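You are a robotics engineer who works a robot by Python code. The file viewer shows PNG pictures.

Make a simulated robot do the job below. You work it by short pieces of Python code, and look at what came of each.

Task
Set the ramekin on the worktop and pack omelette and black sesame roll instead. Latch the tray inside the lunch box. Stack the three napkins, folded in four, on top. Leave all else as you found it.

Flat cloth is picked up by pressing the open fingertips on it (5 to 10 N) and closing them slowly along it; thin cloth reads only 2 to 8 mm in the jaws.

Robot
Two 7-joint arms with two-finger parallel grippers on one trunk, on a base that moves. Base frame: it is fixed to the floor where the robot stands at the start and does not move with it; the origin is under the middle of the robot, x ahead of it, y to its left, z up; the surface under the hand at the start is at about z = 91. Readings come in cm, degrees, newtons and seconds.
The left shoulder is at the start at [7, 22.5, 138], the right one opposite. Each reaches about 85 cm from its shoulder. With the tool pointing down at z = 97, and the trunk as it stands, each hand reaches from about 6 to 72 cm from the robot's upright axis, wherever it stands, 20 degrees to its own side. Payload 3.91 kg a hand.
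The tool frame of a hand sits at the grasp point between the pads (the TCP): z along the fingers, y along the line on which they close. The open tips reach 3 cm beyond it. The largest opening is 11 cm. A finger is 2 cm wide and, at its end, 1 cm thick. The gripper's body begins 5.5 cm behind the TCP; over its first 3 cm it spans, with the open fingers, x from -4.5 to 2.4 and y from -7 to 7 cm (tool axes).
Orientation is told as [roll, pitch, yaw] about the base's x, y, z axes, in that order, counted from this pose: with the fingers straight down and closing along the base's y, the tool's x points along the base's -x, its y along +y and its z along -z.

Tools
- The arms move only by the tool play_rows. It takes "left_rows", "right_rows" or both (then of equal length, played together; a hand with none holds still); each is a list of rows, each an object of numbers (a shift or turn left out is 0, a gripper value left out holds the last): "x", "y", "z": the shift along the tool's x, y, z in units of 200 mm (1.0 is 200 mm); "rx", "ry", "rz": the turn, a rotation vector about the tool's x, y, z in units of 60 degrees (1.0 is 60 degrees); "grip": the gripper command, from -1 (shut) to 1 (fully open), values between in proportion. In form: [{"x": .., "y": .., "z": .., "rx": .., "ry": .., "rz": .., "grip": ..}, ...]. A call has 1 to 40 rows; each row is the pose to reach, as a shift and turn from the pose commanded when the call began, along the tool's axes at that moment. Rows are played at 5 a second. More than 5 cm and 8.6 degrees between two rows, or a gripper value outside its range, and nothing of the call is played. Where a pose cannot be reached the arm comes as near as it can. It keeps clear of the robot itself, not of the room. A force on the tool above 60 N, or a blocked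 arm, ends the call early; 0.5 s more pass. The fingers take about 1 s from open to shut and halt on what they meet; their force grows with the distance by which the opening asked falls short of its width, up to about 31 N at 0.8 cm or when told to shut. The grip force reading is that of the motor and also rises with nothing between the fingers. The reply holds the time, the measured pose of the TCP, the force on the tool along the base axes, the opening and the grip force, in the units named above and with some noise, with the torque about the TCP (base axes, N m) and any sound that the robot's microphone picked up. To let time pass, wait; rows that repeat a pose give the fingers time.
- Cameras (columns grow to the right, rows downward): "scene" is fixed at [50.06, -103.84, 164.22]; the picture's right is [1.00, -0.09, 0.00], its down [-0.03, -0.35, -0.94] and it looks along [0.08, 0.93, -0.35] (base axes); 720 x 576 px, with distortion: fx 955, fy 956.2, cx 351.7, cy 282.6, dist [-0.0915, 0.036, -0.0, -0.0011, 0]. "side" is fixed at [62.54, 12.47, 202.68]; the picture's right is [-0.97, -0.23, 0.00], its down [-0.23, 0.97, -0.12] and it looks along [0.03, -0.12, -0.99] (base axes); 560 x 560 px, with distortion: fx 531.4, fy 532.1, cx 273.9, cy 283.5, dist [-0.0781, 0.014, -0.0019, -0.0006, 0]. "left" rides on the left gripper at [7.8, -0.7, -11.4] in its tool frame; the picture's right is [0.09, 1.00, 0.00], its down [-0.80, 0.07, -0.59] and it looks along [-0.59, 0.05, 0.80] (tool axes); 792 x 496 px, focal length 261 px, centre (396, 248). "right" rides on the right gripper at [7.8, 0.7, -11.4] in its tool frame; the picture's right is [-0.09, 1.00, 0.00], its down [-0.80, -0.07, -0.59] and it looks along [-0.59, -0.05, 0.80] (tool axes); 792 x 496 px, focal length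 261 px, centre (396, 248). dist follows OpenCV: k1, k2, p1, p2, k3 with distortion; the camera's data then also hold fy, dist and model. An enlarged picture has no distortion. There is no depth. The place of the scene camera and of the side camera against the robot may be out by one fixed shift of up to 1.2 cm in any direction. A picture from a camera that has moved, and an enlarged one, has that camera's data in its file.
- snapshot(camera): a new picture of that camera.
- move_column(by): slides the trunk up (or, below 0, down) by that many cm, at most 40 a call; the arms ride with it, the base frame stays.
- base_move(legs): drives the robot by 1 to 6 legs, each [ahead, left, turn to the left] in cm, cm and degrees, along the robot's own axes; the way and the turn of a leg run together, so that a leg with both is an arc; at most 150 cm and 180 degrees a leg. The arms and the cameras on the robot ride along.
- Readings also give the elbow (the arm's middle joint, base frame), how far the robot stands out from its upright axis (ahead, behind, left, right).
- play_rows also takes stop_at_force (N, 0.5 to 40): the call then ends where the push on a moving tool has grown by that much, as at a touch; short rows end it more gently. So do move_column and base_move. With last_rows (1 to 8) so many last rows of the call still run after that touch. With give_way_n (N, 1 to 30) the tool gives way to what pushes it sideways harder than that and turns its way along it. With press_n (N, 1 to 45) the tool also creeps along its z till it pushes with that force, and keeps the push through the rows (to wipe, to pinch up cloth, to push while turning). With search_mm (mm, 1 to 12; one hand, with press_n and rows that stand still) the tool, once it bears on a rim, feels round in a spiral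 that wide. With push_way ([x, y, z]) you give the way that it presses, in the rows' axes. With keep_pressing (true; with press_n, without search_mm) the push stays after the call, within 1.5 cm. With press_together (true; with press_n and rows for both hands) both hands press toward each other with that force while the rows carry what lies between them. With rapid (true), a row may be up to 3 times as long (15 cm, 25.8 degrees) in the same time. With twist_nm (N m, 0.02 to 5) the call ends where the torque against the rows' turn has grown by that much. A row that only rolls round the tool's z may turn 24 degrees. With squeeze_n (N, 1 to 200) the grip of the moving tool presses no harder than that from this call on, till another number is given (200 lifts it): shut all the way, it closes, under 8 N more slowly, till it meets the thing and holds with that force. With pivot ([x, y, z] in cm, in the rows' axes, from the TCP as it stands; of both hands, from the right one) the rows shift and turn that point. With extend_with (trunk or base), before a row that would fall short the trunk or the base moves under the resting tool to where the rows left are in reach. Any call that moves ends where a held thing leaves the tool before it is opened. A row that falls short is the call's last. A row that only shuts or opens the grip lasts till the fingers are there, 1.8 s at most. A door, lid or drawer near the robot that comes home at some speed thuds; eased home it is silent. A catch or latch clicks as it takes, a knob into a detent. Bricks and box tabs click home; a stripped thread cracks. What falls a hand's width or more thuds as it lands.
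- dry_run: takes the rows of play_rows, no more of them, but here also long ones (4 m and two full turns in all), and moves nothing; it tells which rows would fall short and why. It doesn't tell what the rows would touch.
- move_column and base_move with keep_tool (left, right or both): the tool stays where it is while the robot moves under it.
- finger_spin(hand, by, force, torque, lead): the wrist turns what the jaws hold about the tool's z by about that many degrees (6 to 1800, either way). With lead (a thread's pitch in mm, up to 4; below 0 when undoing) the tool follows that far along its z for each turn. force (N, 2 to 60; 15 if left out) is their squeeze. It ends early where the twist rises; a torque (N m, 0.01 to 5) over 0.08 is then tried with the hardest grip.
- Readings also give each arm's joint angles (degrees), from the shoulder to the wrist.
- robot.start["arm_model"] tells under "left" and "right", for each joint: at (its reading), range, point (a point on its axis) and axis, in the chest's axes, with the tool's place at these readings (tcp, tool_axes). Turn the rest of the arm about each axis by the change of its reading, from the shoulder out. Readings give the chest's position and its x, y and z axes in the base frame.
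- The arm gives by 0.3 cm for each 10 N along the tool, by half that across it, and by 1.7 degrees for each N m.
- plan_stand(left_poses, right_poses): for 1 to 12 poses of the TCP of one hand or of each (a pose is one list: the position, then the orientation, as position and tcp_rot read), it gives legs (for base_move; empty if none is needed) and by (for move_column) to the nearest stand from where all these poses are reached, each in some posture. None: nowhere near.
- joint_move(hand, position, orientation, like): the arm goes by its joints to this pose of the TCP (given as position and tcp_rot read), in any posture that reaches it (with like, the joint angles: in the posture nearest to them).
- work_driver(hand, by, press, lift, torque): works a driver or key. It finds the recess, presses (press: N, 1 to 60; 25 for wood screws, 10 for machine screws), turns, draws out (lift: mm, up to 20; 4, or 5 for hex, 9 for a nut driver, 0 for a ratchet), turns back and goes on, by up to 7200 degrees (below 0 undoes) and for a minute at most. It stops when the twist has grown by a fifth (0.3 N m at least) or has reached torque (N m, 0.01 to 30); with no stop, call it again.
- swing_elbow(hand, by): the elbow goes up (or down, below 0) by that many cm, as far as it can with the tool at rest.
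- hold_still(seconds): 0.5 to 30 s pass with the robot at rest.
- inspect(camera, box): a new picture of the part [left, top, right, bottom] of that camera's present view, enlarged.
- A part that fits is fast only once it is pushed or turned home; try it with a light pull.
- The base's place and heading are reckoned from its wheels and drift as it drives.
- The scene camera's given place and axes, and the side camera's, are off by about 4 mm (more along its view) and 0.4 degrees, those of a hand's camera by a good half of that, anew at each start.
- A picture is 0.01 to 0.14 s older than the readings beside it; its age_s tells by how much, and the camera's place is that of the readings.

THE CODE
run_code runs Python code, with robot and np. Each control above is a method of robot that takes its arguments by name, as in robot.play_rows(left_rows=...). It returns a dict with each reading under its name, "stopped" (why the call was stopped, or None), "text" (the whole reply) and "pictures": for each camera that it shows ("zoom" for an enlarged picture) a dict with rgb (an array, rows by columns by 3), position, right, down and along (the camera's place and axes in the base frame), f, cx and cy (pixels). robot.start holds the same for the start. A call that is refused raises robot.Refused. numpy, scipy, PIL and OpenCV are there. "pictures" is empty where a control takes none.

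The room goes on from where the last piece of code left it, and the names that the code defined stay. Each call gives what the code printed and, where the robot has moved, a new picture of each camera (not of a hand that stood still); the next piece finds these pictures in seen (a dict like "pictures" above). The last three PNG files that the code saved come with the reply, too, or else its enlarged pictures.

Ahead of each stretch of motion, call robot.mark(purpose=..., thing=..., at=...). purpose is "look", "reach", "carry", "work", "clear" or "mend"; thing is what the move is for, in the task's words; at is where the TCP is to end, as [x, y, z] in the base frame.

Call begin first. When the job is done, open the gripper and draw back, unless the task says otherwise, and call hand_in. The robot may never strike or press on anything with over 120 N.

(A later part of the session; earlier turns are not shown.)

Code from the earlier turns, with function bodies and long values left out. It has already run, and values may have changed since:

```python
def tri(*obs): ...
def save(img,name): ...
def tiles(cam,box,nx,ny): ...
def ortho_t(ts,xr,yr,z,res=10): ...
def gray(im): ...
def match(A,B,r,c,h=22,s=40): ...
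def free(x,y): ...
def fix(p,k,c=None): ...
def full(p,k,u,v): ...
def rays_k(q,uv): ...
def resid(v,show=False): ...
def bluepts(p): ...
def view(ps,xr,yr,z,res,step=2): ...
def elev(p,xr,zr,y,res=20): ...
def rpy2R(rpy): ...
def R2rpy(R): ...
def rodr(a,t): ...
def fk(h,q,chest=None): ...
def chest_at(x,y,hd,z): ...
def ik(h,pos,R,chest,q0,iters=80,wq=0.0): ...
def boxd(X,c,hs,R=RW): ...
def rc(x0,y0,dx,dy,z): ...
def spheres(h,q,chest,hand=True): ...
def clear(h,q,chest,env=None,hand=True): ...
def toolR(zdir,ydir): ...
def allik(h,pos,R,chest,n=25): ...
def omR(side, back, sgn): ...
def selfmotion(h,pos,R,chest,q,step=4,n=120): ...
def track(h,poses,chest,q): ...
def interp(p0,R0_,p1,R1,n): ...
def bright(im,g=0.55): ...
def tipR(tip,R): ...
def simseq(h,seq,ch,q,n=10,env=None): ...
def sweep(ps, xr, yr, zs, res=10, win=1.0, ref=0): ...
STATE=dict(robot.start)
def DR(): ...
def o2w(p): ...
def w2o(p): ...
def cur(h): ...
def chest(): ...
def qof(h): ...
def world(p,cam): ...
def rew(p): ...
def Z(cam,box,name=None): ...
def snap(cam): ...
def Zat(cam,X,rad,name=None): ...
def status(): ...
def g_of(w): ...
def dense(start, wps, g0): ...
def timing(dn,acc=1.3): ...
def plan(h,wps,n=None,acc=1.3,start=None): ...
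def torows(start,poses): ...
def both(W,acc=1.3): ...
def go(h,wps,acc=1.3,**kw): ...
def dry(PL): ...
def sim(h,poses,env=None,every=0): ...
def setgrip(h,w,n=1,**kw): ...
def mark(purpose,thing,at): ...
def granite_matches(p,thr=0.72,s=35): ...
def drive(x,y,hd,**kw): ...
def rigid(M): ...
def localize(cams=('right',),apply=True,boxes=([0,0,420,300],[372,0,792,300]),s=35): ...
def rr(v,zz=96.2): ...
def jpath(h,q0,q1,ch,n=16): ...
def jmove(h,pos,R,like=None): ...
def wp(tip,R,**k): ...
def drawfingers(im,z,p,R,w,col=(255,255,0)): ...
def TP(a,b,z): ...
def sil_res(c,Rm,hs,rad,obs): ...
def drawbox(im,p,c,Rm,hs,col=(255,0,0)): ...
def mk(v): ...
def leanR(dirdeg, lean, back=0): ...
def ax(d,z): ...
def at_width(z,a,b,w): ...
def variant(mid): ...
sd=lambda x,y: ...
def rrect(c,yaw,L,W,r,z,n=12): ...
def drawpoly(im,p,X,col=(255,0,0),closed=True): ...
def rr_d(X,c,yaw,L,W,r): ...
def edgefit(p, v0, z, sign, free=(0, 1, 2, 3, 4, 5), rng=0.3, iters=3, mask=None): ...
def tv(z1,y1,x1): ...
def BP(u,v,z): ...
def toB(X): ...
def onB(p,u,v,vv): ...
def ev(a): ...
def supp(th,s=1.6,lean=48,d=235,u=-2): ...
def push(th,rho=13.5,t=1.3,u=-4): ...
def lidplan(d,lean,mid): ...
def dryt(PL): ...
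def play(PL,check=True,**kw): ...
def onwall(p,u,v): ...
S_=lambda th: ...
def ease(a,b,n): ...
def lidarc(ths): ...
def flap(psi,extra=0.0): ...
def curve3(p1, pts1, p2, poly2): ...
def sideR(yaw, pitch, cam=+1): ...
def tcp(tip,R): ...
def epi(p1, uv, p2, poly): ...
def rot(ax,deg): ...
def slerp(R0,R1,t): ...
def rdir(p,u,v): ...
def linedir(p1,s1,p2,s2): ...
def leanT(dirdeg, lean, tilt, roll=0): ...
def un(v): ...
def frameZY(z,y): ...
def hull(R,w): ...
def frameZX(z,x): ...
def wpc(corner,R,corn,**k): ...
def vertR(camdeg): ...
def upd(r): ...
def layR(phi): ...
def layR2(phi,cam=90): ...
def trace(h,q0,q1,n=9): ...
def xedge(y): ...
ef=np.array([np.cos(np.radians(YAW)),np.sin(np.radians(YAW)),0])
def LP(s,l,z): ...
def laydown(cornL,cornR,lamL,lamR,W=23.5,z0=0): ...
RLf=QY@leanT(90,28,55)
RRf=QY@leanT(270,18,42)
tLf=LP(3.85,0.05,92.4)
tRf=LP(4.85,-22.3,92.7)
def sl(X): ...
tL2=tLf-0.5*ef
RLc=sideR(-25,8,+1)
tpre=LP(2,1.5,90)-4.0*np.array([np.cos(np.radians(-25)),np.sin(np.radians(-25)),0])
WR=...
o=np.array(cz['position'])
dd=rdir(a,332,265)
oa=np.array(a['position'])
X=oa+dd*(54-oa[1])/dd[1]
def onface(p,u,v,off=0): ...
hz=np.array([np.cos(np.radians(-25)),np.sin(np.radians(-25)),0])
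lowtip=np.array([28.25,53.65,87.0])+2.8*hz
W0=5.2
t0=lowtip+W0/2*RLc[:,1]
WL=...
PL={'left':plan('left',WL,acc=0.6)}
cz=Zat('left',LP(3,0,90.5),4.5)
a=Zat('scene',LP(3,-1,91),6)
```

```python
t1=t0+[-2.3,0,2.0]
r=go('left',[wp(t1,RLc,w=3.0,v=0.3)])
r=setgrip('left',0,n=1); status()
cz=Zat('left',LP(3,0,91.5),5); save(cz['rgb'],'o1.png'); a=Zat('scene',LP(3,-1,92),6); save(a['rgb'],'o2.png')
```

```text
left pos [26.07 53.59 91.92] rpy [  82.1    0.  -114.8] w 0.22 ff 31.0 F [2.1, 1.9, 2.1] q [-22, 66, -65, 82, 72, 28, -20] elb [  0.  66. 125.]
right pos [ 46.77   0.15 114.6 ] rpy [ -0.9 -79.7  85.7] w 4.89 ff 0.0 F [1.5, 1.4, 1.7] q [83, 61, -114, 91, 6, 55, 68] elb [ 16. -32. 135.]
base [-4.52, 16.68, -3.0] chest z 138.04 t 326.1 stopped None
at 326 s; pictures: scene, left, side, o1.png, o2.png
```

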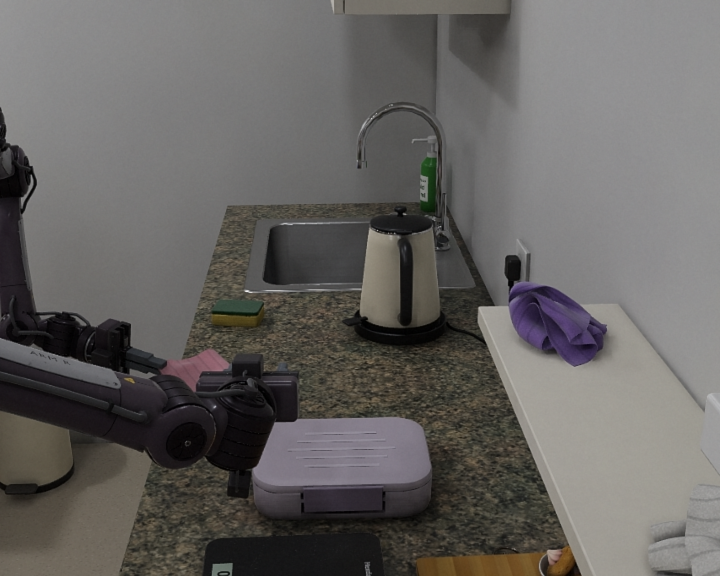

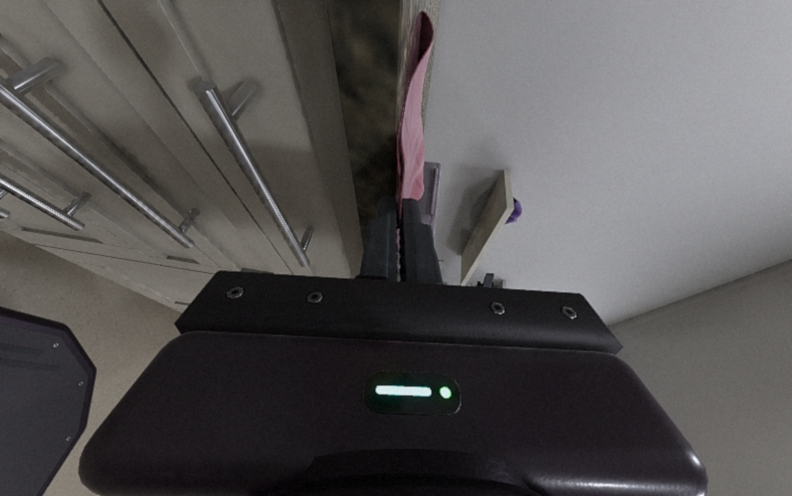

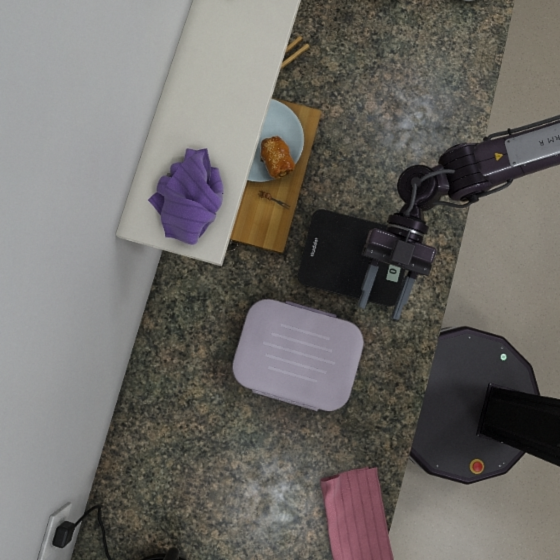

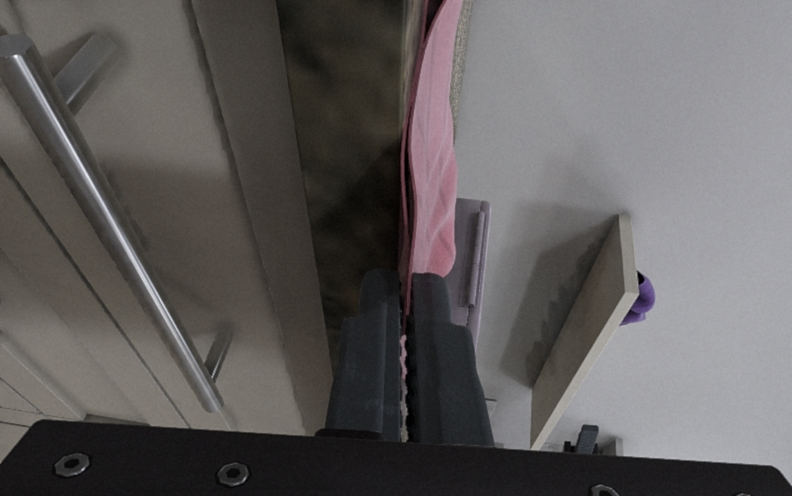

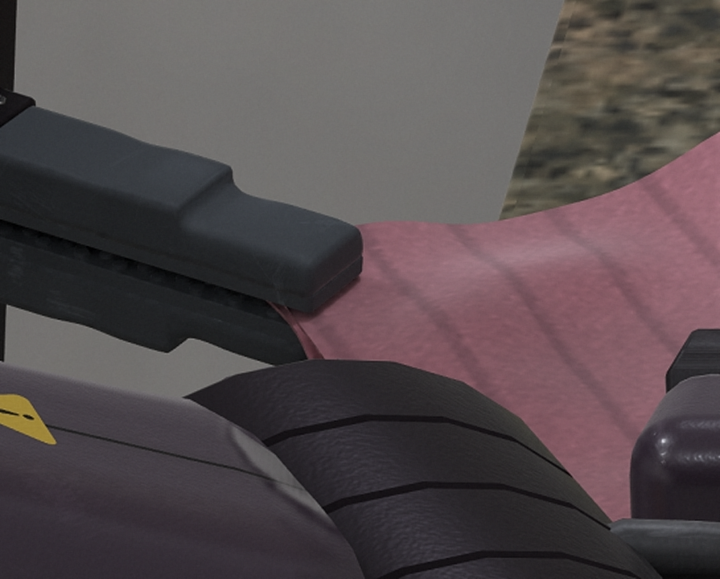

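```python
RLh=leanT(90,22,10,roll=180); print(RLh.round(2))
def liftstrip():
    R0=cur('left')[1]
    WL=[wp([32,51,98],slerp(R0,RLh,0.2),w=0,v=1.8,a=7,r=3),wp([38.5,43.5,113],slerp(R0,RLh,0.5),w=0,v=2.3,a=7,r=5),wp([43,34,125],slerp(R0,RLh,0.8),w=0,v=2.3,a=7,r=5),wp([49,19,127],RLh,w=0,v=2,a=7)]
    return {'left':plan('left',WL,acc=0.6)}
PL=liftstrip(); sim('left',PL['left'],every=4); t=dryt(PL); print(t)
```

```text
[[-0.07 -0.98  0.16]
 [-0.93 -0.   -0.37]
 [ 0.37 -0.17 -0.91]]
0 [26.4 53.5 92.5] [-21.  68. -65.  83.  71.  29. -22.] 0.0 (9.4, 'top', 'body')
4 [29.5 52.8 98.2] [-15.  83. -67.  94.  61.  35. -41.] 0.0 (5.3, 'top', 'body')
8 [ 33.1  49.8 105.6] [ -9. 101. -62. 109.  45.  36. -59.] 0.0 (9.9, 'top', 'body')
12 [ 36.6  46.2 113.1] [ -7. 116. -48. 119.  29.  35. -69.] 0.0 (19.6, 'top', 'body')
16 [ 39.5  41.4 120.1] [ -7. 130. -28. 124.  17.  35. -73.] 0.0 (29.0, 'top', 'box')
20 [ 42.3  35.7 126.3] [-10. 145.  -9. 122.  11.  38. -74.] 0.0 (37.0, 'top', 'box')
24 [ 45.2  28.6 128.4] [-19. 147.  17. 115.  -8.  38. -79.] 0.0 (36.4, 'box', 'box')
28 [ 47.9  21.6 129.5] [-41. 147.  52. 103. -43.  34. -97.] 0.0 (32.1, 'shelf', 'body')
sim left 31 rows; end q [ -52.  147.   67.   98.  -58.   30. -105.] maxerr 0.02 clear (5.3, 'top', 'body', 4)
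every row is in reach
at 326 s; pictures: scene, side
```

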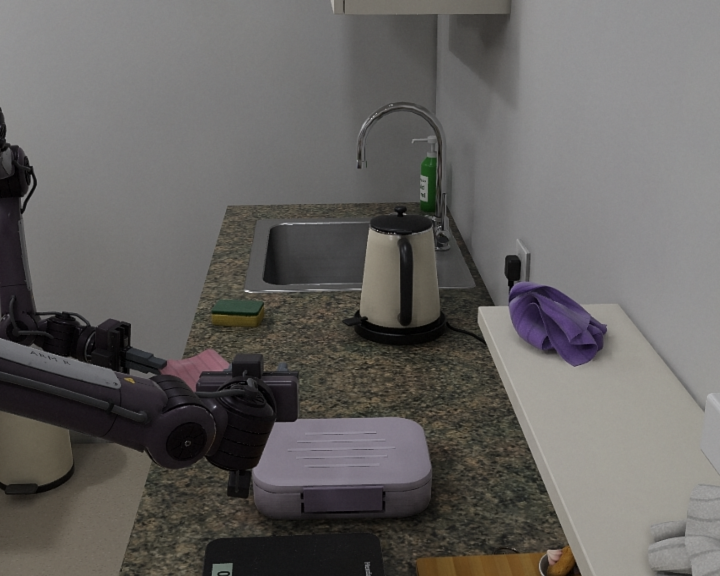

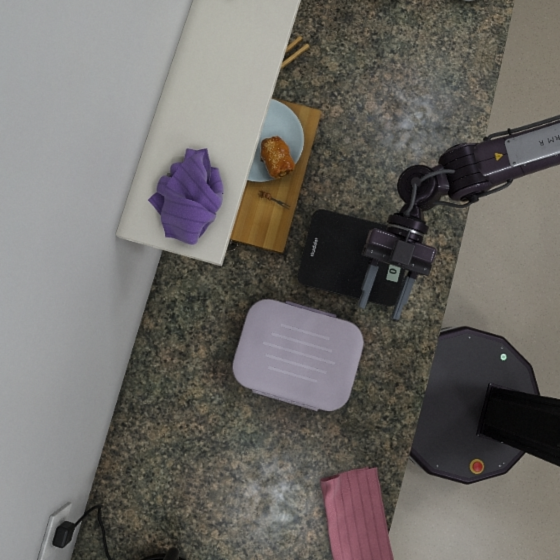

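```python
def liftstrip(pts,ts):
    R0=cur('left')[1]
    WL=[wp(p_,slerp(R0,RLh,t_),w=0,v=2.3,a=7,r=4) for p_,t_ in zip(pts,ts)]+[wp([49,19,127],RLh,w=0,v=2,a=7)]
    return {'left':plan('left',WL,acc=0.6)}
for pts,ts in [([[37,51,98],[47,45,110],[51,35,124]],[0.12,0.35,0.7]),([[36,50,98],[46,42,109],[51,33,123]],[0.1,0.25,0.6])]:
    PL=liftstrip(pts,ts); sim('left',PL['left'],every=4)
```

```text
0 [26.6 53.5 92.3] [-21.  67. -65.  83.  71.  28. -21.] 0.0 (9.2, 'top', 'body')
4 [32.6 52.9 97. ] [-14.  77. -65.  91.  61.  29. -31.] 0.0 (3.0, 'top', 'body')
8 [ 38.6  50.6 103.2] [ -4.  88. -61. 100.  43.  31. -44.] 0.0 (6.0, 'top', 'body')
12 [ 44.1  47.7 109.8] [  6.  93. -50. 105.  19.  33. -57.] 0.0 (14.0, 'top', 'body')
16 [ 47.2  43.2 116.9] [ 16.  90. -32. 108. -20.  33. -79.] 0.0 (23.6, 'top', 'body')
20 [ 49.6  38.3 124.1] [  50.   67.  -33.  101.  -70.   21. -104.] 0.0 (33.2, 'top', 'box')
24 [ 49.6  31.  127.3] [  75.   53.  -49.   98.  -84.   13. -111.] 0.0 (35.4, 'box', 'box')
28 [ 48.8  23.4 129. ] [  96.   41.  -71.   96.  -84.   13. -113.] 0.0 (32.9, 'shelf', 'body')
sim left 32 rows; end q [ 103.   34.  -78.   93.  -84.   13. -115.] maxerr 0.02 clear (2.1, 'top', 'body', 5)
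0 [26.6 53.4 92.4] [-21.  67. -65.  83.  71.  28. -21.] 0.0 (9.3, 'top', 'body')
4 [32.2 51.9 97.4] [-14.  78. -65.  94.  61.  27. -32.] 0.0 (3.5, 'top', 'body')
8 [ 38.1  48.3 103.4] [ -6.  87. -61. 105.  46.  25. -42.] 0.0 (5.8, 'top', 'body')
12 [ 43.5  44.2 109.6] [  4.  91. -52. 111.  25.  23. -51.] 0.0 (12.8, 'top', 'body')
16 [ 46.8  39.9 116.9] [ 15.  90. -37. 114.  -9.  25. -67.] 0.0 (22.4, 'top', 'body')
20 [ 49.5  35.2 123.9] [ 46.  69. -34. 107. -59.  20. -91.] 0.0 (32.3, 'top', 'box')
24 [ 49.3  28.4 127. ] [  71.   51.  -46.  100.  -82.   10. -105.] 0.0 (34.0, 'box', 'box')
28 [ 48.7  21.6 129.2] [  99.   38.  -74.   95.  -84.   12. -113.] 0.0 (31.7, 'shelf', 'body')
sim left 31 rows; end q [ 104.   34.  -79.   93.  -84.   13. -115.] maxerr 0.02 clear (2.7, 'top', 'body', 5)
at 326 s; pictures: none, as the robot has not moved
```

```python
PL=liftstrip([[35.5,50.5,99.5],[46,42,110],[51,33,123.5]],[0.1,0.26,0.6]); sim('left',PL['left'])
mark('carry','pink napkin',PL['left'][-1][0])
r=play(PL); status()
X=[49,14,117]
a=Zat('scene',[49,16,114],16); d=Zat('right',X,10); b=Zat('side',X,10)
save(a['rgb'],'o1.png'); save(bright(d['rgb']),'o2.png'); save(b['rgb'],'o3.png')
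```

```text
sim left 32 rows; end q [ 104.   34.  -79.   93.  -84.   13. -115.] maxerr 0.02 clear (4.0, 'top', 'body', 5)
left pos [ 48.62  20.29 129.79] rpy [-10.5  21.8  86.3] w 0.22 ff 30.9 F [1.1, 4.1, -0.3] q [107, 35, -83, 95, -81, 16, -114] elb [ 29.  54. 146.]
right pos [ 46.77   0.01 114.58] rpy [ -0.9 -79.8  85.7] w 4.89 ff 0.1 F [0.8, 3.4, 1.2] q [84, 61, -114, 91, 6, 55, 68] elb [ 16. -32. 136.]
base [-4.52, 16.68, -3.0] chest z 138.03 t 333.6 stopped None
at 335 s; pictures: scene, left, side, o1.png, o2.png, o3.png
```

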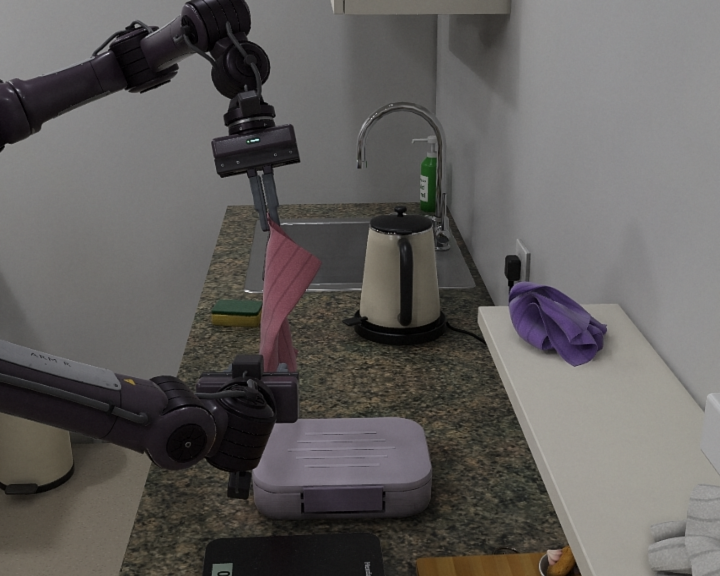

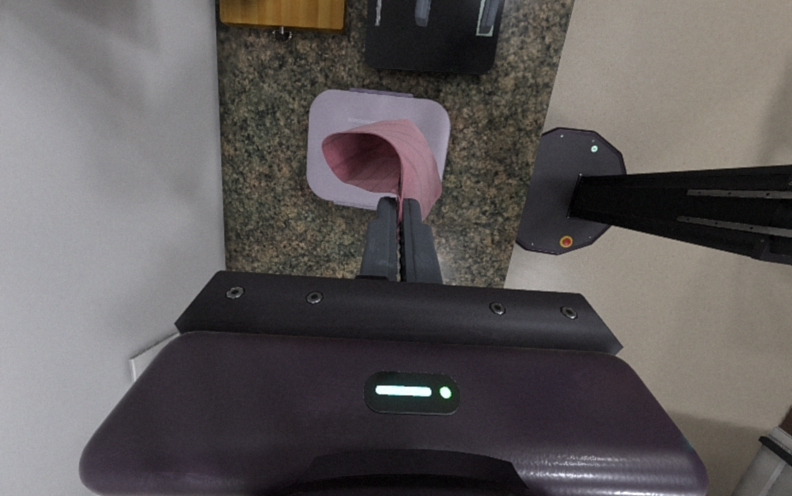

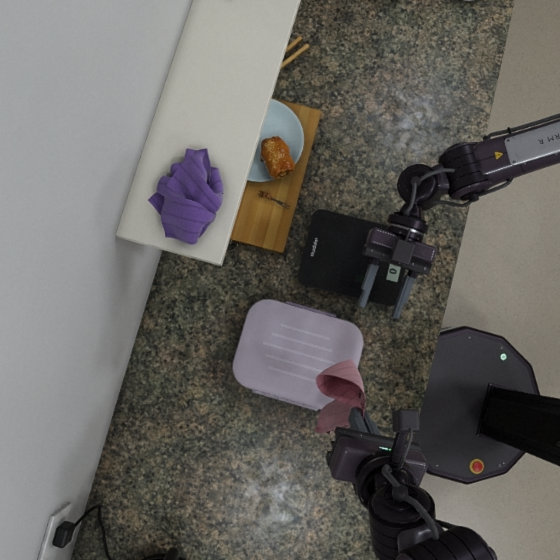

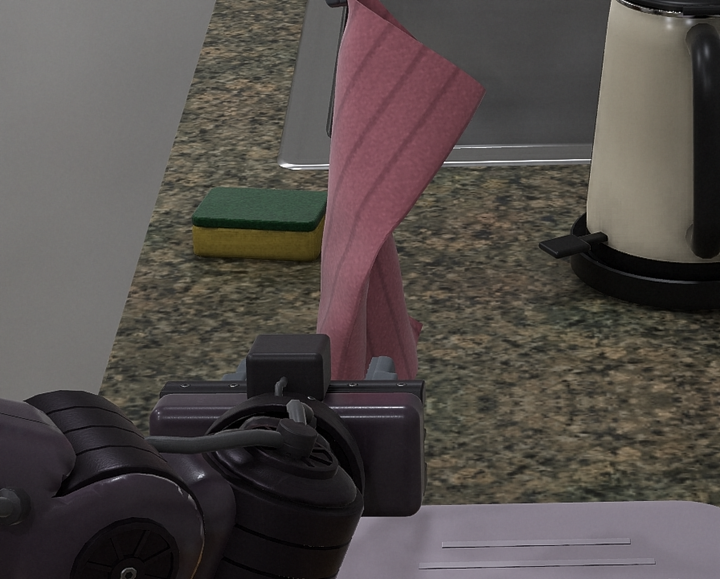

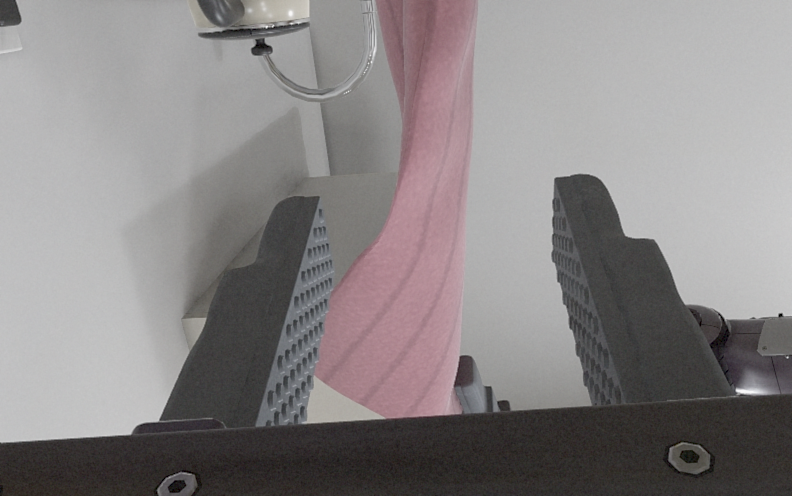

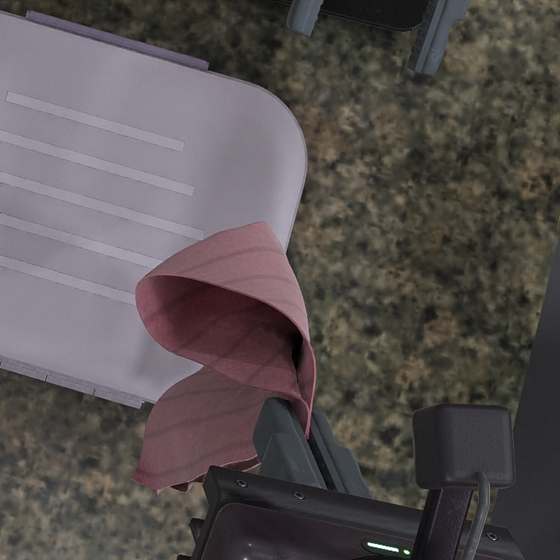

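```python
c=Z('left',[305,100,465,230]); save(bright(c['rgb']),'o1.png')
a=Zat('scene',[51.5,16,123],6); save(bright(a['rgb']),'o2.png')
b=Zat('side',[51.5,16,123],5.5); save(bright(b['rgb']),'o3.png')
```

```text
at 335 s; pictures: o1.png, o2.png, o3.png
```

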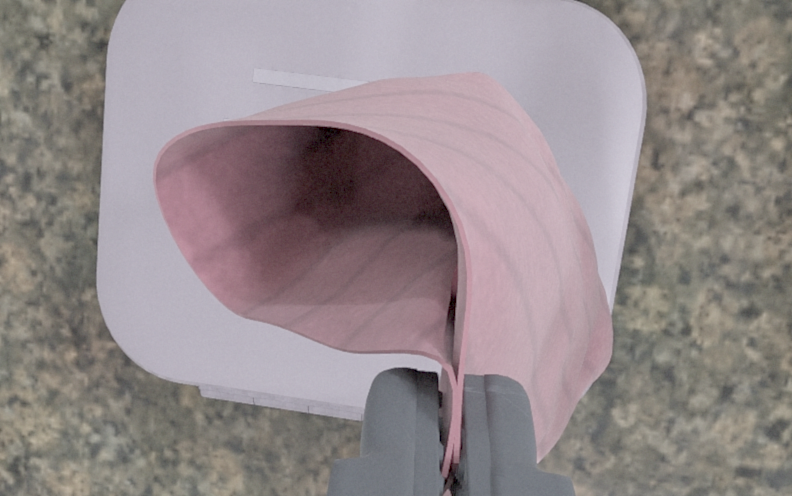

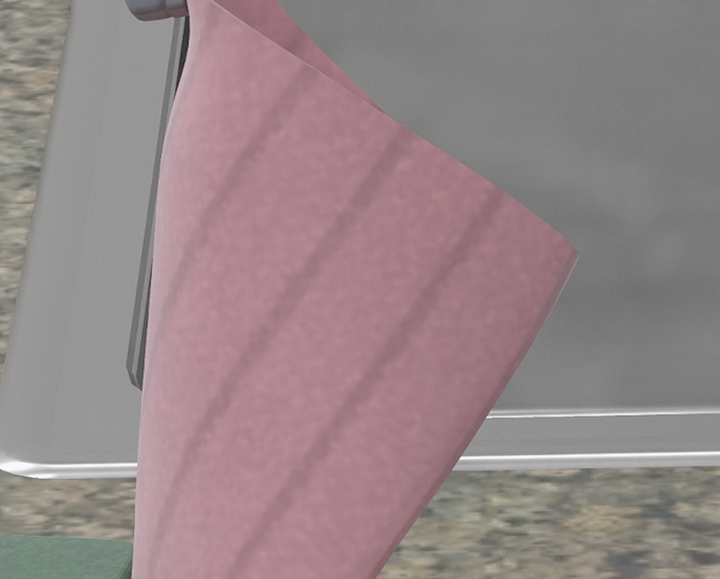

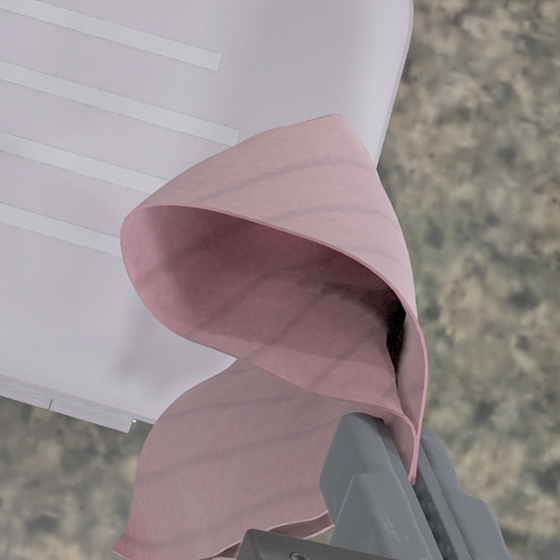

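```python
outer_b=[(416,470),(425,400),(424,350),(410,310),(380,277),(340,253),(290,233),(240,217),(190,207),(150,205),(130,213),(121,235)]
poly_a=[(185,-20),(200,-5),(215,3),(260,33),(320,72),(385,113),(450,158),(510,197),(555,230),(578,254)]
pts=[]
for uv in outer_b:
    X,e,q=epi(b,uv,a,poly_a); pts.append(X); print(uv,X.round(2),round(e,2))
inner_b=[(124,260),(135,290),(155,317),(190,341),(240,358),(290,383),(350,403),(400,414),(414,440)]
poly_c=[(155,172),(162,210),(178,245),(205,285),(240,314),(290,330),(345,351),(410,353),(440,362),(456,385),(452,440)]
for uv in inner_b:
    X,e,q=epi(b,uv,c,poly_c); pts.append(X); print(uv,X.round(2),round(e,2))
pts=np.array(pts); cum=np.r_[0,np.cumsum(np.linalg.norm(np.diff(pts,axis=0),axis=1))]; print(cum.round(1))
pL,RL=cur('left'); print(pL+RL@[-0.2,0,0.7])
```

```text
(416, 470) [ 48.38  19.42 127.64] 0.29
(425, 400) [ 48.49  17.81 128.11] 0.19
(424, 350) [ 48.65  16.72 128.42] 0.04
(410, 310) [ 49.08  15.92 128.3 ] 0.0
(380, 277) [ 49.83  15.37 127.94] 0.01
(340, 253) [ 50.76  15.07 127.33] 0.01
(290, 233) [ 51.87  14.91 126.6 ] 0.01
(240, 217) [ 52.98  14.84 125.78] 0.01
(190, 207) [ 54.11  14.91 124.91] 0.01
(150, 205) [ 54.97  15.1  124.16] 0.0
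(130, 213) [ 55.34  15.42 123.65] 0.0
(121, 235) [ 55.42  15.99 123.38] 0.0
(124, 260) [ 55.22  16.56 123.42] 0.0
(135, 290) [ 54.78  17.2  123.21] 0.0
(155, 317) [ 54.14  17.74 122.95] 0.01
(190, 341) [ 52.94  18.25 120.89] 0.0
(240, 358) [ 52.06  18.15 124.09] 0.0
(290, 383) [ 50.09  18.78 119.61] 0.0
(350, 403) [ 49.4   18.52 124.92] 0.0
(400, 414) [ 48.96  18.19 129.08] 0.0
(414, 440) [ 48.69  18.61 129.92] 0.0
[ 0.   1.7  2.8  3.7  4.7  5.9  7.2  8.6 10.  11.2 11.9 12.5 13.1 13.9 14.8 17.3 20.6 25.5 30.9 35.1 36.1]
[ 48.75  20.21 129.08]
at 335 s; pictures: none, as the robot has not moved
```

```python
pL,RL=cur('left'); tL=pL+3*RL[:,2]
best=None
for ang,lam,ph in [(-52,None,None),(-45,None,None)]:
    Q=rot([0,0,1],ang); RLp=Q@RL; tLp=np.array([45,21,127.3])
    Mp=tLp+Q@(np.array([55.1,15.5,123.9])-tL)
    zr=un(Q@np.array([-0.93,0.2,-0.2])); yr=Q@np.array([-0.2,-0.97,0])
    RRp=frameZY(zr,yr); 
    if RRp[2,0]>0: RRp=frameZY(zr,-yr)
    PL=both({'left':[wp(tLp,RLp,w=0,v=2,a=4)],'right':[wp(Mp-8*RRp[:,2],RRp,w=6,v=2.5,a=7)]},acc=0.7)
    print(ang,Mp.round(1),RRp[:,2].round(2)); sim('left',PL['left']); sim('right',PL['right']); t=dryt(PL); print(t)
    if t.startswith('every'): break
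```

```text
-52 [ 45.8  14.  124.1] [-0.43  0.88 -0.21]
sim left 16 rows; end q [ 117.   30.  -99.   85.  -84.   43. -172.] maxerr 0.3 clear (30.4, 'shelf', 'body', 5)
sim right 16 rows; end q [  96.   37. -112.   65.   -2.   90.   73.] maxerr 0.02 clear (11.5, 'shelf', 'j6', 15)
every row is in reach
at 335 s; pictures: scene, side
```

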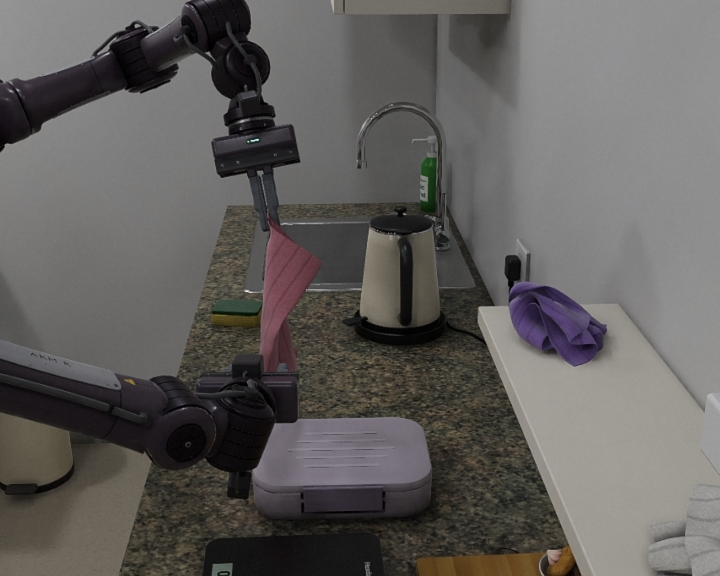

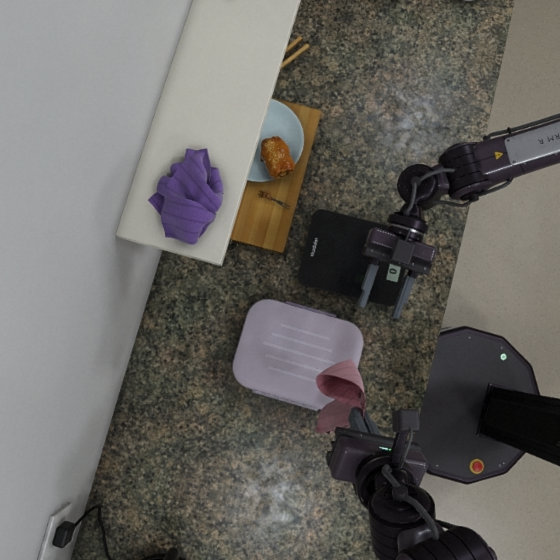

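```python
mark('reach','pink napkin',tcp(Mp,RRp))
r=play(PL); status()
c=Z('left',[305,100,465,230]); save(bright(c['rgb']),'o1.png')
d=Zat('right',Mp+[0,1,-1],7); save(bright(d['rgb']),'o2.png')
b=Zat('side',Mp+[0,2,0],6); save(bright(b['rgb']),'o3.png')
```

```text
left pos [ 45.57  22.1  130.02] rpy [-10.5  21.7  34.1] w 0.22 ff 31.4 F [-1.3, 2.5, 1.7] q [129, 29, -117, 89, -66, 54, -164] elb [ 26.  51. 155.]
right pos [ 50.68   4.45 126.43] rpy [  1.3 -78.4 115. ] w 5.88 ff 0.1 F [1.5, 2.9, 1.1] q [96, 37, -112, 65, -1, 90, 73] elb [ 25. -24. 140.]
base [-4.52, 16.68, -3.0] chest z 138.16 t 338.8 stopped None
at 339 s; pictures: scene, right, left, side, o1.png, o2.png, o3.png
```

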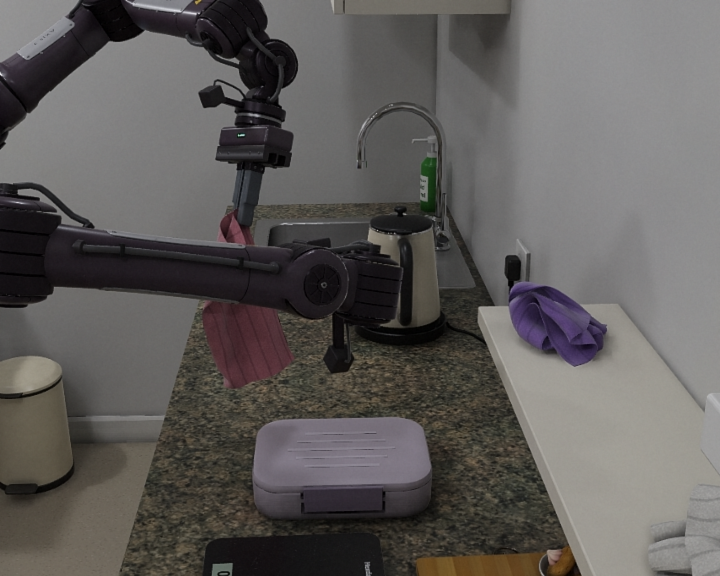

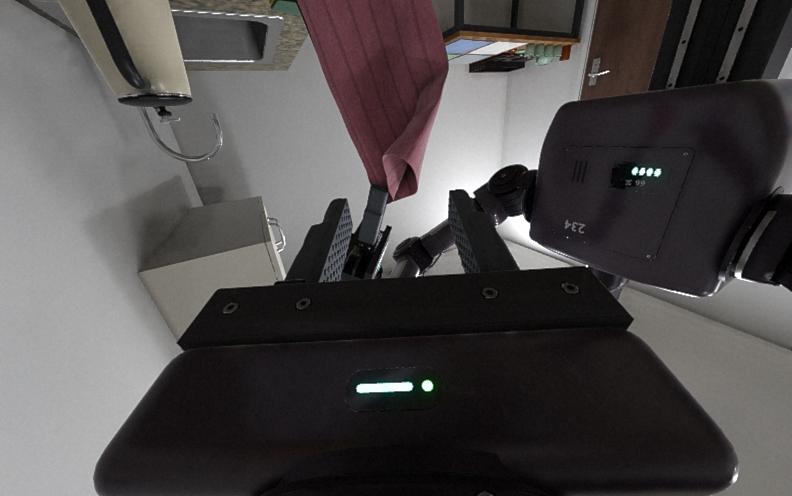

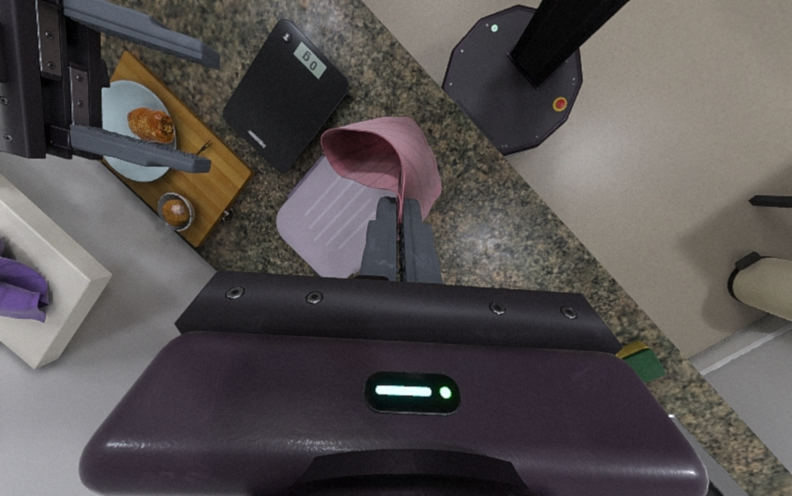

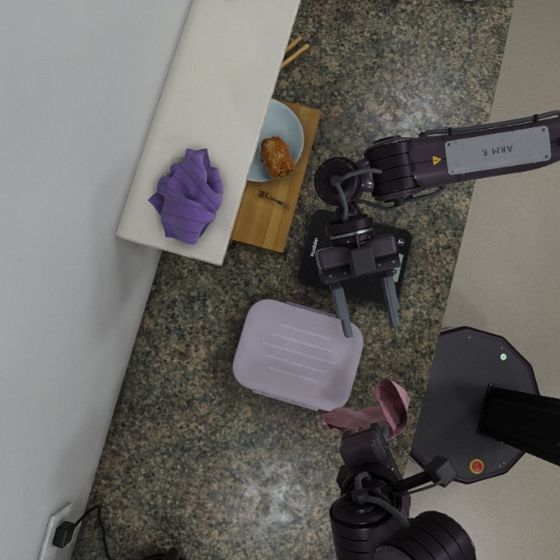

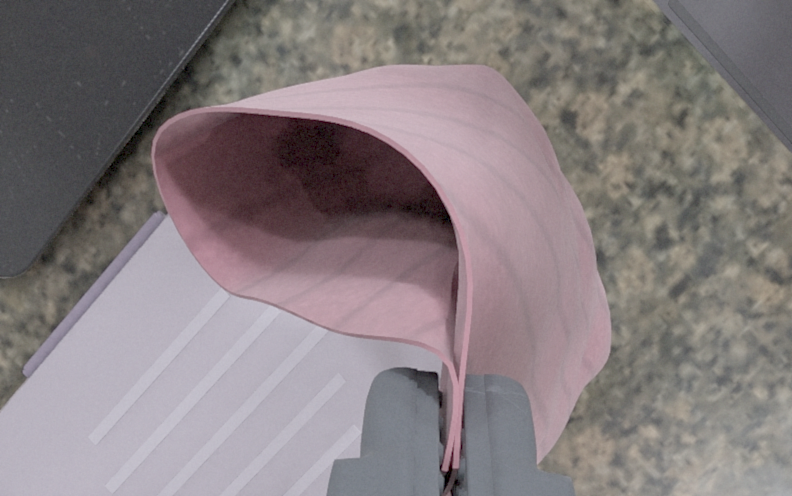

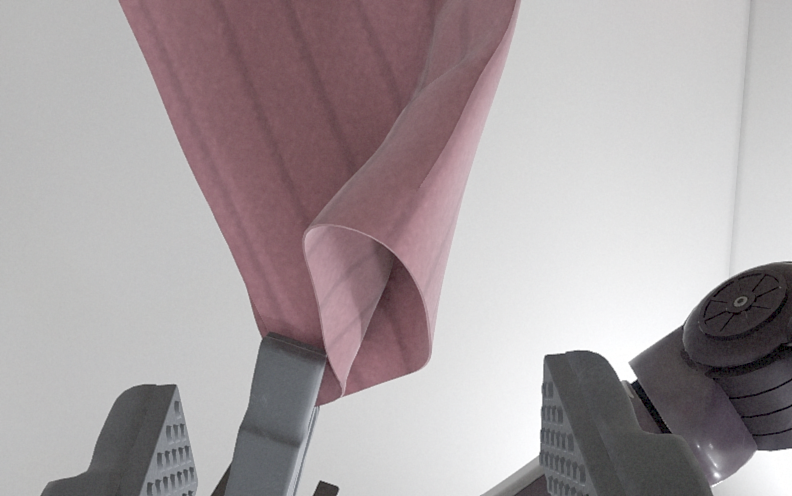

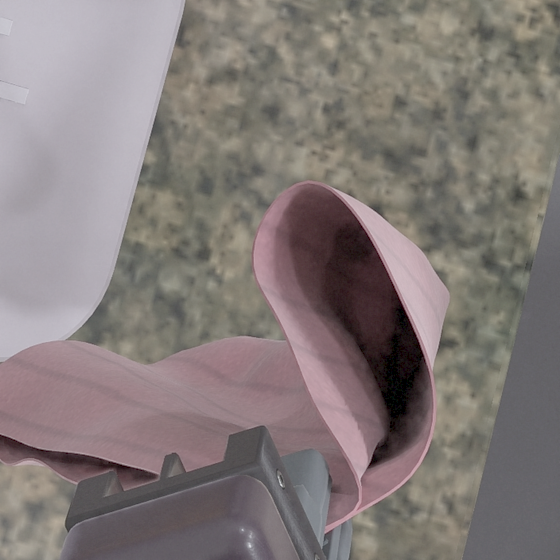

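```python
rim_d=[(320,405),(345,397),(380,384),(415,371),(429,360),(431,340),(425,305),(410,273),(390,248),(365,232),(335,225),(315,227),(304,238),(306,262),(316,300),(326,345),(337,372),(344,390),(338,398),(320,405)]
outer_b=[(335,523),(365,507),(400,486),(425,452),(435,415),(430,370),(413,320),(390,272),(365,228),(340,197),(315,183)]
inner_b=[(295,185),(270,207),(255,240),(254,265),(270,305),(291,350),(312,400),(337,440),(355,480),(359,500),(335,522)]
pts=[]
for uv in outer_b:
    X,e,q=epi(b,uv,d,rim_d[:12]); pts.append(X); print(uv,X.round(2),round(e,2),q.round())
for uv in inner_b:
    X,e,q=epi(b,uv,d,rim_d[9:]); pts.append(X); print(uv,X.round(2),round(e,2),q.round())
pts=np.array(pts); cum=np.r_[0,np.cumsum(np.linalg.norm(np.diff(pts,axis=0),axis=1))]; print(cum.round(1))
```

```text
(335, 523) [ 44.31  21.43 129.53] 0.01 [320. 405.]
(365, 507) [ 42.31  21.48 124.21] 0.0 [359. 231.]
(400, 486) [ 42.78  20.26 128.94] 0.0 [375. 386.]
(425, 452) [ 42.24  19.35 128.55] 0.01 [401. 376.]
(435, 415) [ 42.06  18.43 128.15] 0.0 [419. 368.]
(430, 370) [ 42.29  17.41 127.71] 0.0 [428. 361.]
(413, 320) [ 42.87  16.3  127.4 ] 0.0 [429. 360.]
(390, 272) [ 43.64  15.27 127.23] 0.0 [423. 365.]
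(365, 228) [ 44.03  14.37 125.3 ] 0.0 [422. 299.]
(340, 197) [ 45.22  13.71 126.99] 0.0 [398. 378.]
(315, 183) [ 45.92  13.51 127.02] 0.0 [376. 385.]
(295, 185) [ 45.71  13.75 123.45] 0.06 [365. 232.]
(270, 207) [ 46.75  14.39 126.15] 0.0 [328. 350.]
(255, 240) [ 46.38  15.4  123.36] 0.0 [314. 228.]
(254, 265) [ 46.31  16.04 123.55] 0.0 [307. 235.]
(270, 305) [ 45.66  16.98 123.49] 0.0 [316. 227.]
(291, 350) [ 44.9  18.  123.6] 0.0 [327. 226.]
(312, 400) [ 44.12  19.14 123.73] 0.0 [336. 225.]
(337, 440) [ 44.33  19.6  128.11] 0.0 [337. 373.]
(355, 480) [ 43.86  20.39 128.78] 0.0 [343. 386.]
(359, 500) [ 43.68  20.83 128.87] 0.0 [342. 386.]
(335, 522) [ 42.94  22.06 124.  ] 0.0 [333. 225.]
[ 0.   5.7 10.6 11.7 12.7 13.9 15.2 16.5 18.6 20.8 21.5 25.1 28.1 31.1 31.7 32.9 34.2 35.5 39.9 41.1 41.6 46.6]
at 339 s; pictures: none, as the robot has not moved
```

```python
def resamp(poly,n):
    poly=np.array(poly,float); s=np.r_[0,np.cumsum(np.linalg.norm(np.diff(poly,axis=0),axis=1))]
    t=np.linspace(0,s[-1],n); return np.stack([np.interp(t,s,poly[:,0]),np.interp(t,s,poly[:,1])],1)
def match3(p1,poly1,p2,poly2,n=60):
    A=resamp(poly1,n); Bq=resamp(poly2,n)
    o1=np.array(p1['position']); o2=np.array(p2['position'])
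    D1=np.array([rdir(p1,*q) for q in A]); D2=np.array([rdir(p2,*q) for q in Bq])
    N=np.cross(D1[:,None],D2[None]); C=np.abs(N@(o2-o1))/np.linalg.norm(N,axis=2)
    S=np.full((n,n),1e9); S[0,0]=C[0,0]; Bk={}
    for i in range(n):
        for j in range(n):
            if i==j==0: continue
            opts=[(S[i-1,j-1] if i and j else 1e9,(i-1,j-1)),(S[i-1,j]+0.03 if i else 1e9,(i-1,j)),(S[i,j-1]+0.03 if j else 1e9,(i,j-1))]
            v,k=min(opts); S[i,j]=v+C[i,j]; Bk[i,j]=k
    k=(n-1,n-1); out=[]
    while True:
        out.append(tri((p1,*A[k[0]]),(p2,*Bq[k[1]]))[0])
        if k==(0,0): break
        k=Bk[k]
    out=np.array(out[::-1]); from scipy.ndimage import gaussian_filter1d
    return gaussian_filter1d(out,1.5,axis=0,mode='nearest')
Cv=match3(b,outer_b+inner_b,d,rim_d)
cum=np.r_[0,np.cumsum(np.linalg.norm(np.diff(Cv,axis=0),axis=1))]
for i in range(0,len(Cv),4): print(round(cum[i],1),Cv[i].round(2))
M=np.array([np.interp(cum[-1]/2,cum,Cv[:,k]) for k in range(3)]); print('len',cum[-1],'mid',M)
```

```text
0.0 [ 44.16  21.31 129.48]
1.1 [ 43.35  20.7  129.18]
2.4 [ 42.53  19.74 128.74]
3.9 [ 42.15  18.45 128.16]
5.4 [ 42.35  17.21 127.35]
6.8 [ 42.93  16.06 126.73]
8.4 [ 43.59  14.99 125.82]
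9.9 [ 44.37  14.05 124.9 ]
11.1 [ 45.07  13.63 124.08]
11.9 [ 45.67  13.82 123.53]
12.9 [ 46.17  14.6  123.32]
14.1 [ 46.4   15.73 123.67]
15.3 [ 46.17  16.51 124.57]
17.0 [ 45.58  17.6  125.69]
18.7 [ 45.    18.64 126.9 ]
20.4 [ 44.36  19.58 128.09]
21.8 [ 43.95  20.59 129.04]
len 22.63416337783265 mid [ 45.25  13.62 123.9 ]
at 339 s; pictures: none, as the robot has not moved
```

```python
RRg=frameZY([-0.42,0.9,-0.14],[-0.78,-0.26,0.56]); print(RRg.round(2))
tipM=M+2.5*RRg[:,2]
PL={'right':plan('right',[wp(tipM-5.5*RRg[:,2],RRg,w=5.2,v=1.5,a=7,r=1),wp(tipM,RRg,w=5.2,v=1.2)])}
sim('right',PL['right'])
r=play(PL); status()
c=Z('left',[255,60,465,230]); save(bright(c['rgb']),'o1.png')
d=Zat('right',M+[0,1,-1],6); save(bright(d['rgb']),'o2.png')
```

```text
[[-0.47 -0.78 -0.41]
 [-0.35 -0.26  0.9 ]
 [-0.81  0.56 -0.15]]
sim right 11 rows; end q [  87.   39. -100.   82.  -17.   72.   96.] maxerr 0.02 clear (11.6, 'shelf', 'j6', 0)
left pos [ 45.56  22.13 130.02] rpy [-10.5  21.7  34.1] w 0.22 ff 30.9 F [-1.2, 1.9, 1.5] q [129, 28, -117, 89, -66, 54, -164] elb [ 26.  51. 155.]
right pos [ 45.36  13.27 123.94] rpy [ 75.  -54.3  36.9] w 5.18 ff 0.1 F [2.7, 1.0, 1.9] q [87, 39, -100, 82, -20, 72, 94] elb [ 25. -24. 137.]
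base [-4.52, 16.68, -3.0] chest z 138.16 t 341.6 stopped None
at 342 s; pictures: scene, right, side, o1.png, o2.png
```

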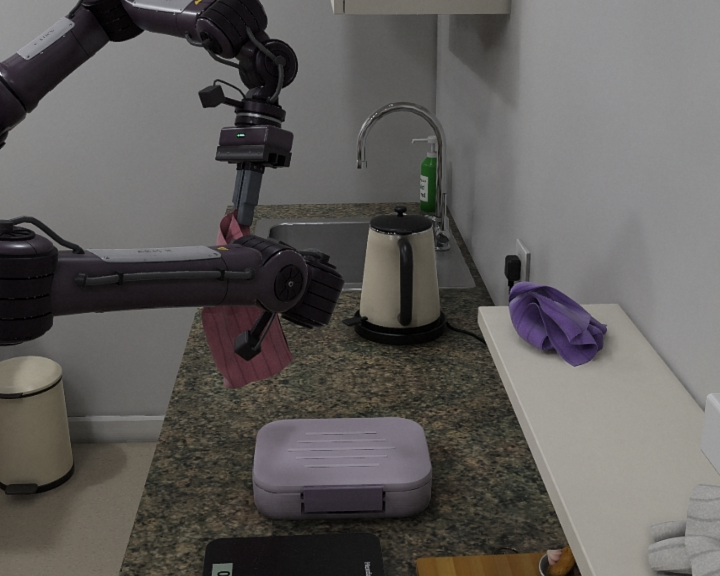

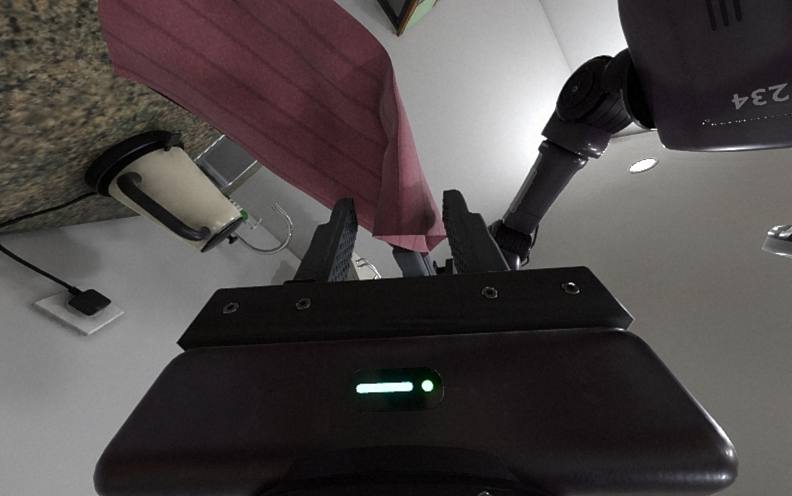

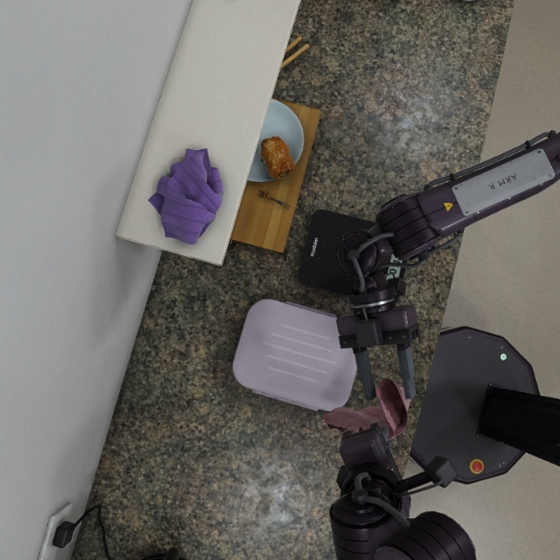

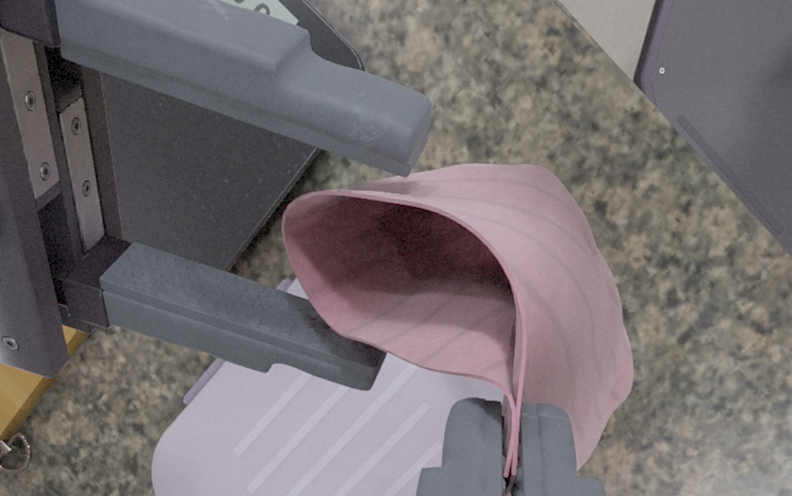

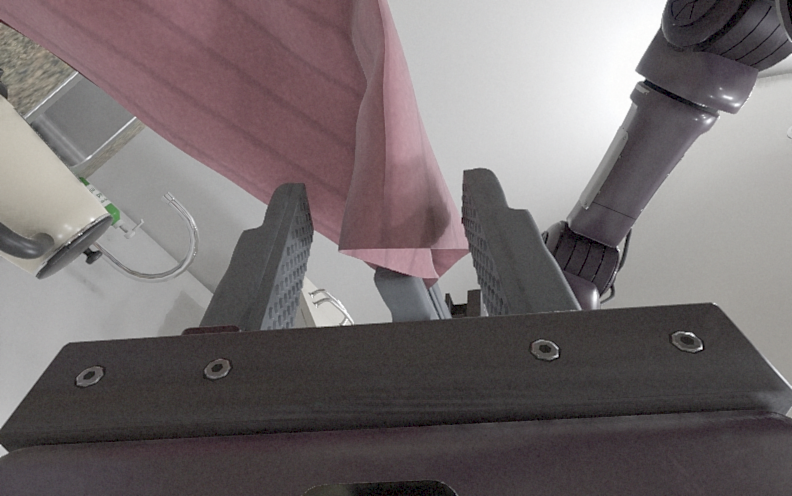

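```python
r=setgrip('right',0,n=1); print(STATE['right_width'],STATE['right_finger_force'])
QB=rot([0,0,1],-3)
def RL2(ph,lam=36): return QB@leanT(90,lam,ph,roll=180)
def RR2(ph,lam=38): return QB@leanT(270,lam,ph)
PL=both({'left':[wp(BP(-8,4.2,123),RL2(10),w=0,v=1.5,a=6)],'right':[wp(BP(-8,-3.9,123),RR2(10),w=0,v=1.5,a=6)]},acc=0.6)
sim('left',PL['left']); sim('right',PL['right'])
print([round(float(np.linalg.norm((l[0]+3*l[1][:,2])-(q[0]+3*q[1][:,2]))),1) for l,q in zip(PL['left'],PL['right'])])
mark('work','pink napkin',PL['left'][-1][0])
r=play(PL); status()
c=Z('left',[280,50,520,250]); save(bright(c['rgb']),'o1.png')
a=Zat('scene',BP(-8,0,110),15); save(a['rgb'],'o2.png'); d=Z('right',[250,0,550,250]); save(bright(d['rgb']),'o3.png')
```

```text
0.22 28.2
sim left 12 rows; end q [ 111.   43. -102.  100.  -51.   25. -115.] maxerr 0.01 clear (28.2, 'shelf', 'body', 11)
sim right 12 rows; end q [ 124.   43. -122.  103.  -35.   30.   72.] maxerr 0.01 clear (16.4, 'shelf', 'j6', 0)
[6.4, 6.4, 6.5, 6.5, 6.6, 6.7, 6.9, 7.1, 7.4, 7.7, 8.0, 8.1]
left pos [ 49.38  19.46 125.42] rpy [-12.5  35.3  79.7] w 0.22 ff 31.4 F [0.8, 3.7, 2.7] q [111, 43, -102, 100, -52, 25, -115] elb [ 26.  57. 146.]
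right pos [ 48.74   7.82 125.32] rpy [-12.5 -37.5  94.6] w 0.22 ff 27.8 F [1.3, 0.4, 0.4] q [125, 43, -123, 103, -34, 31, 72] elb [ 20. -26. 151.]
base [-4.52, 16.68, -3.0] chest z 138.14 t 347.0 stopped None
at 347 s; pictures: scene, right, left, side, o1.png, o2.png, o3.png
```

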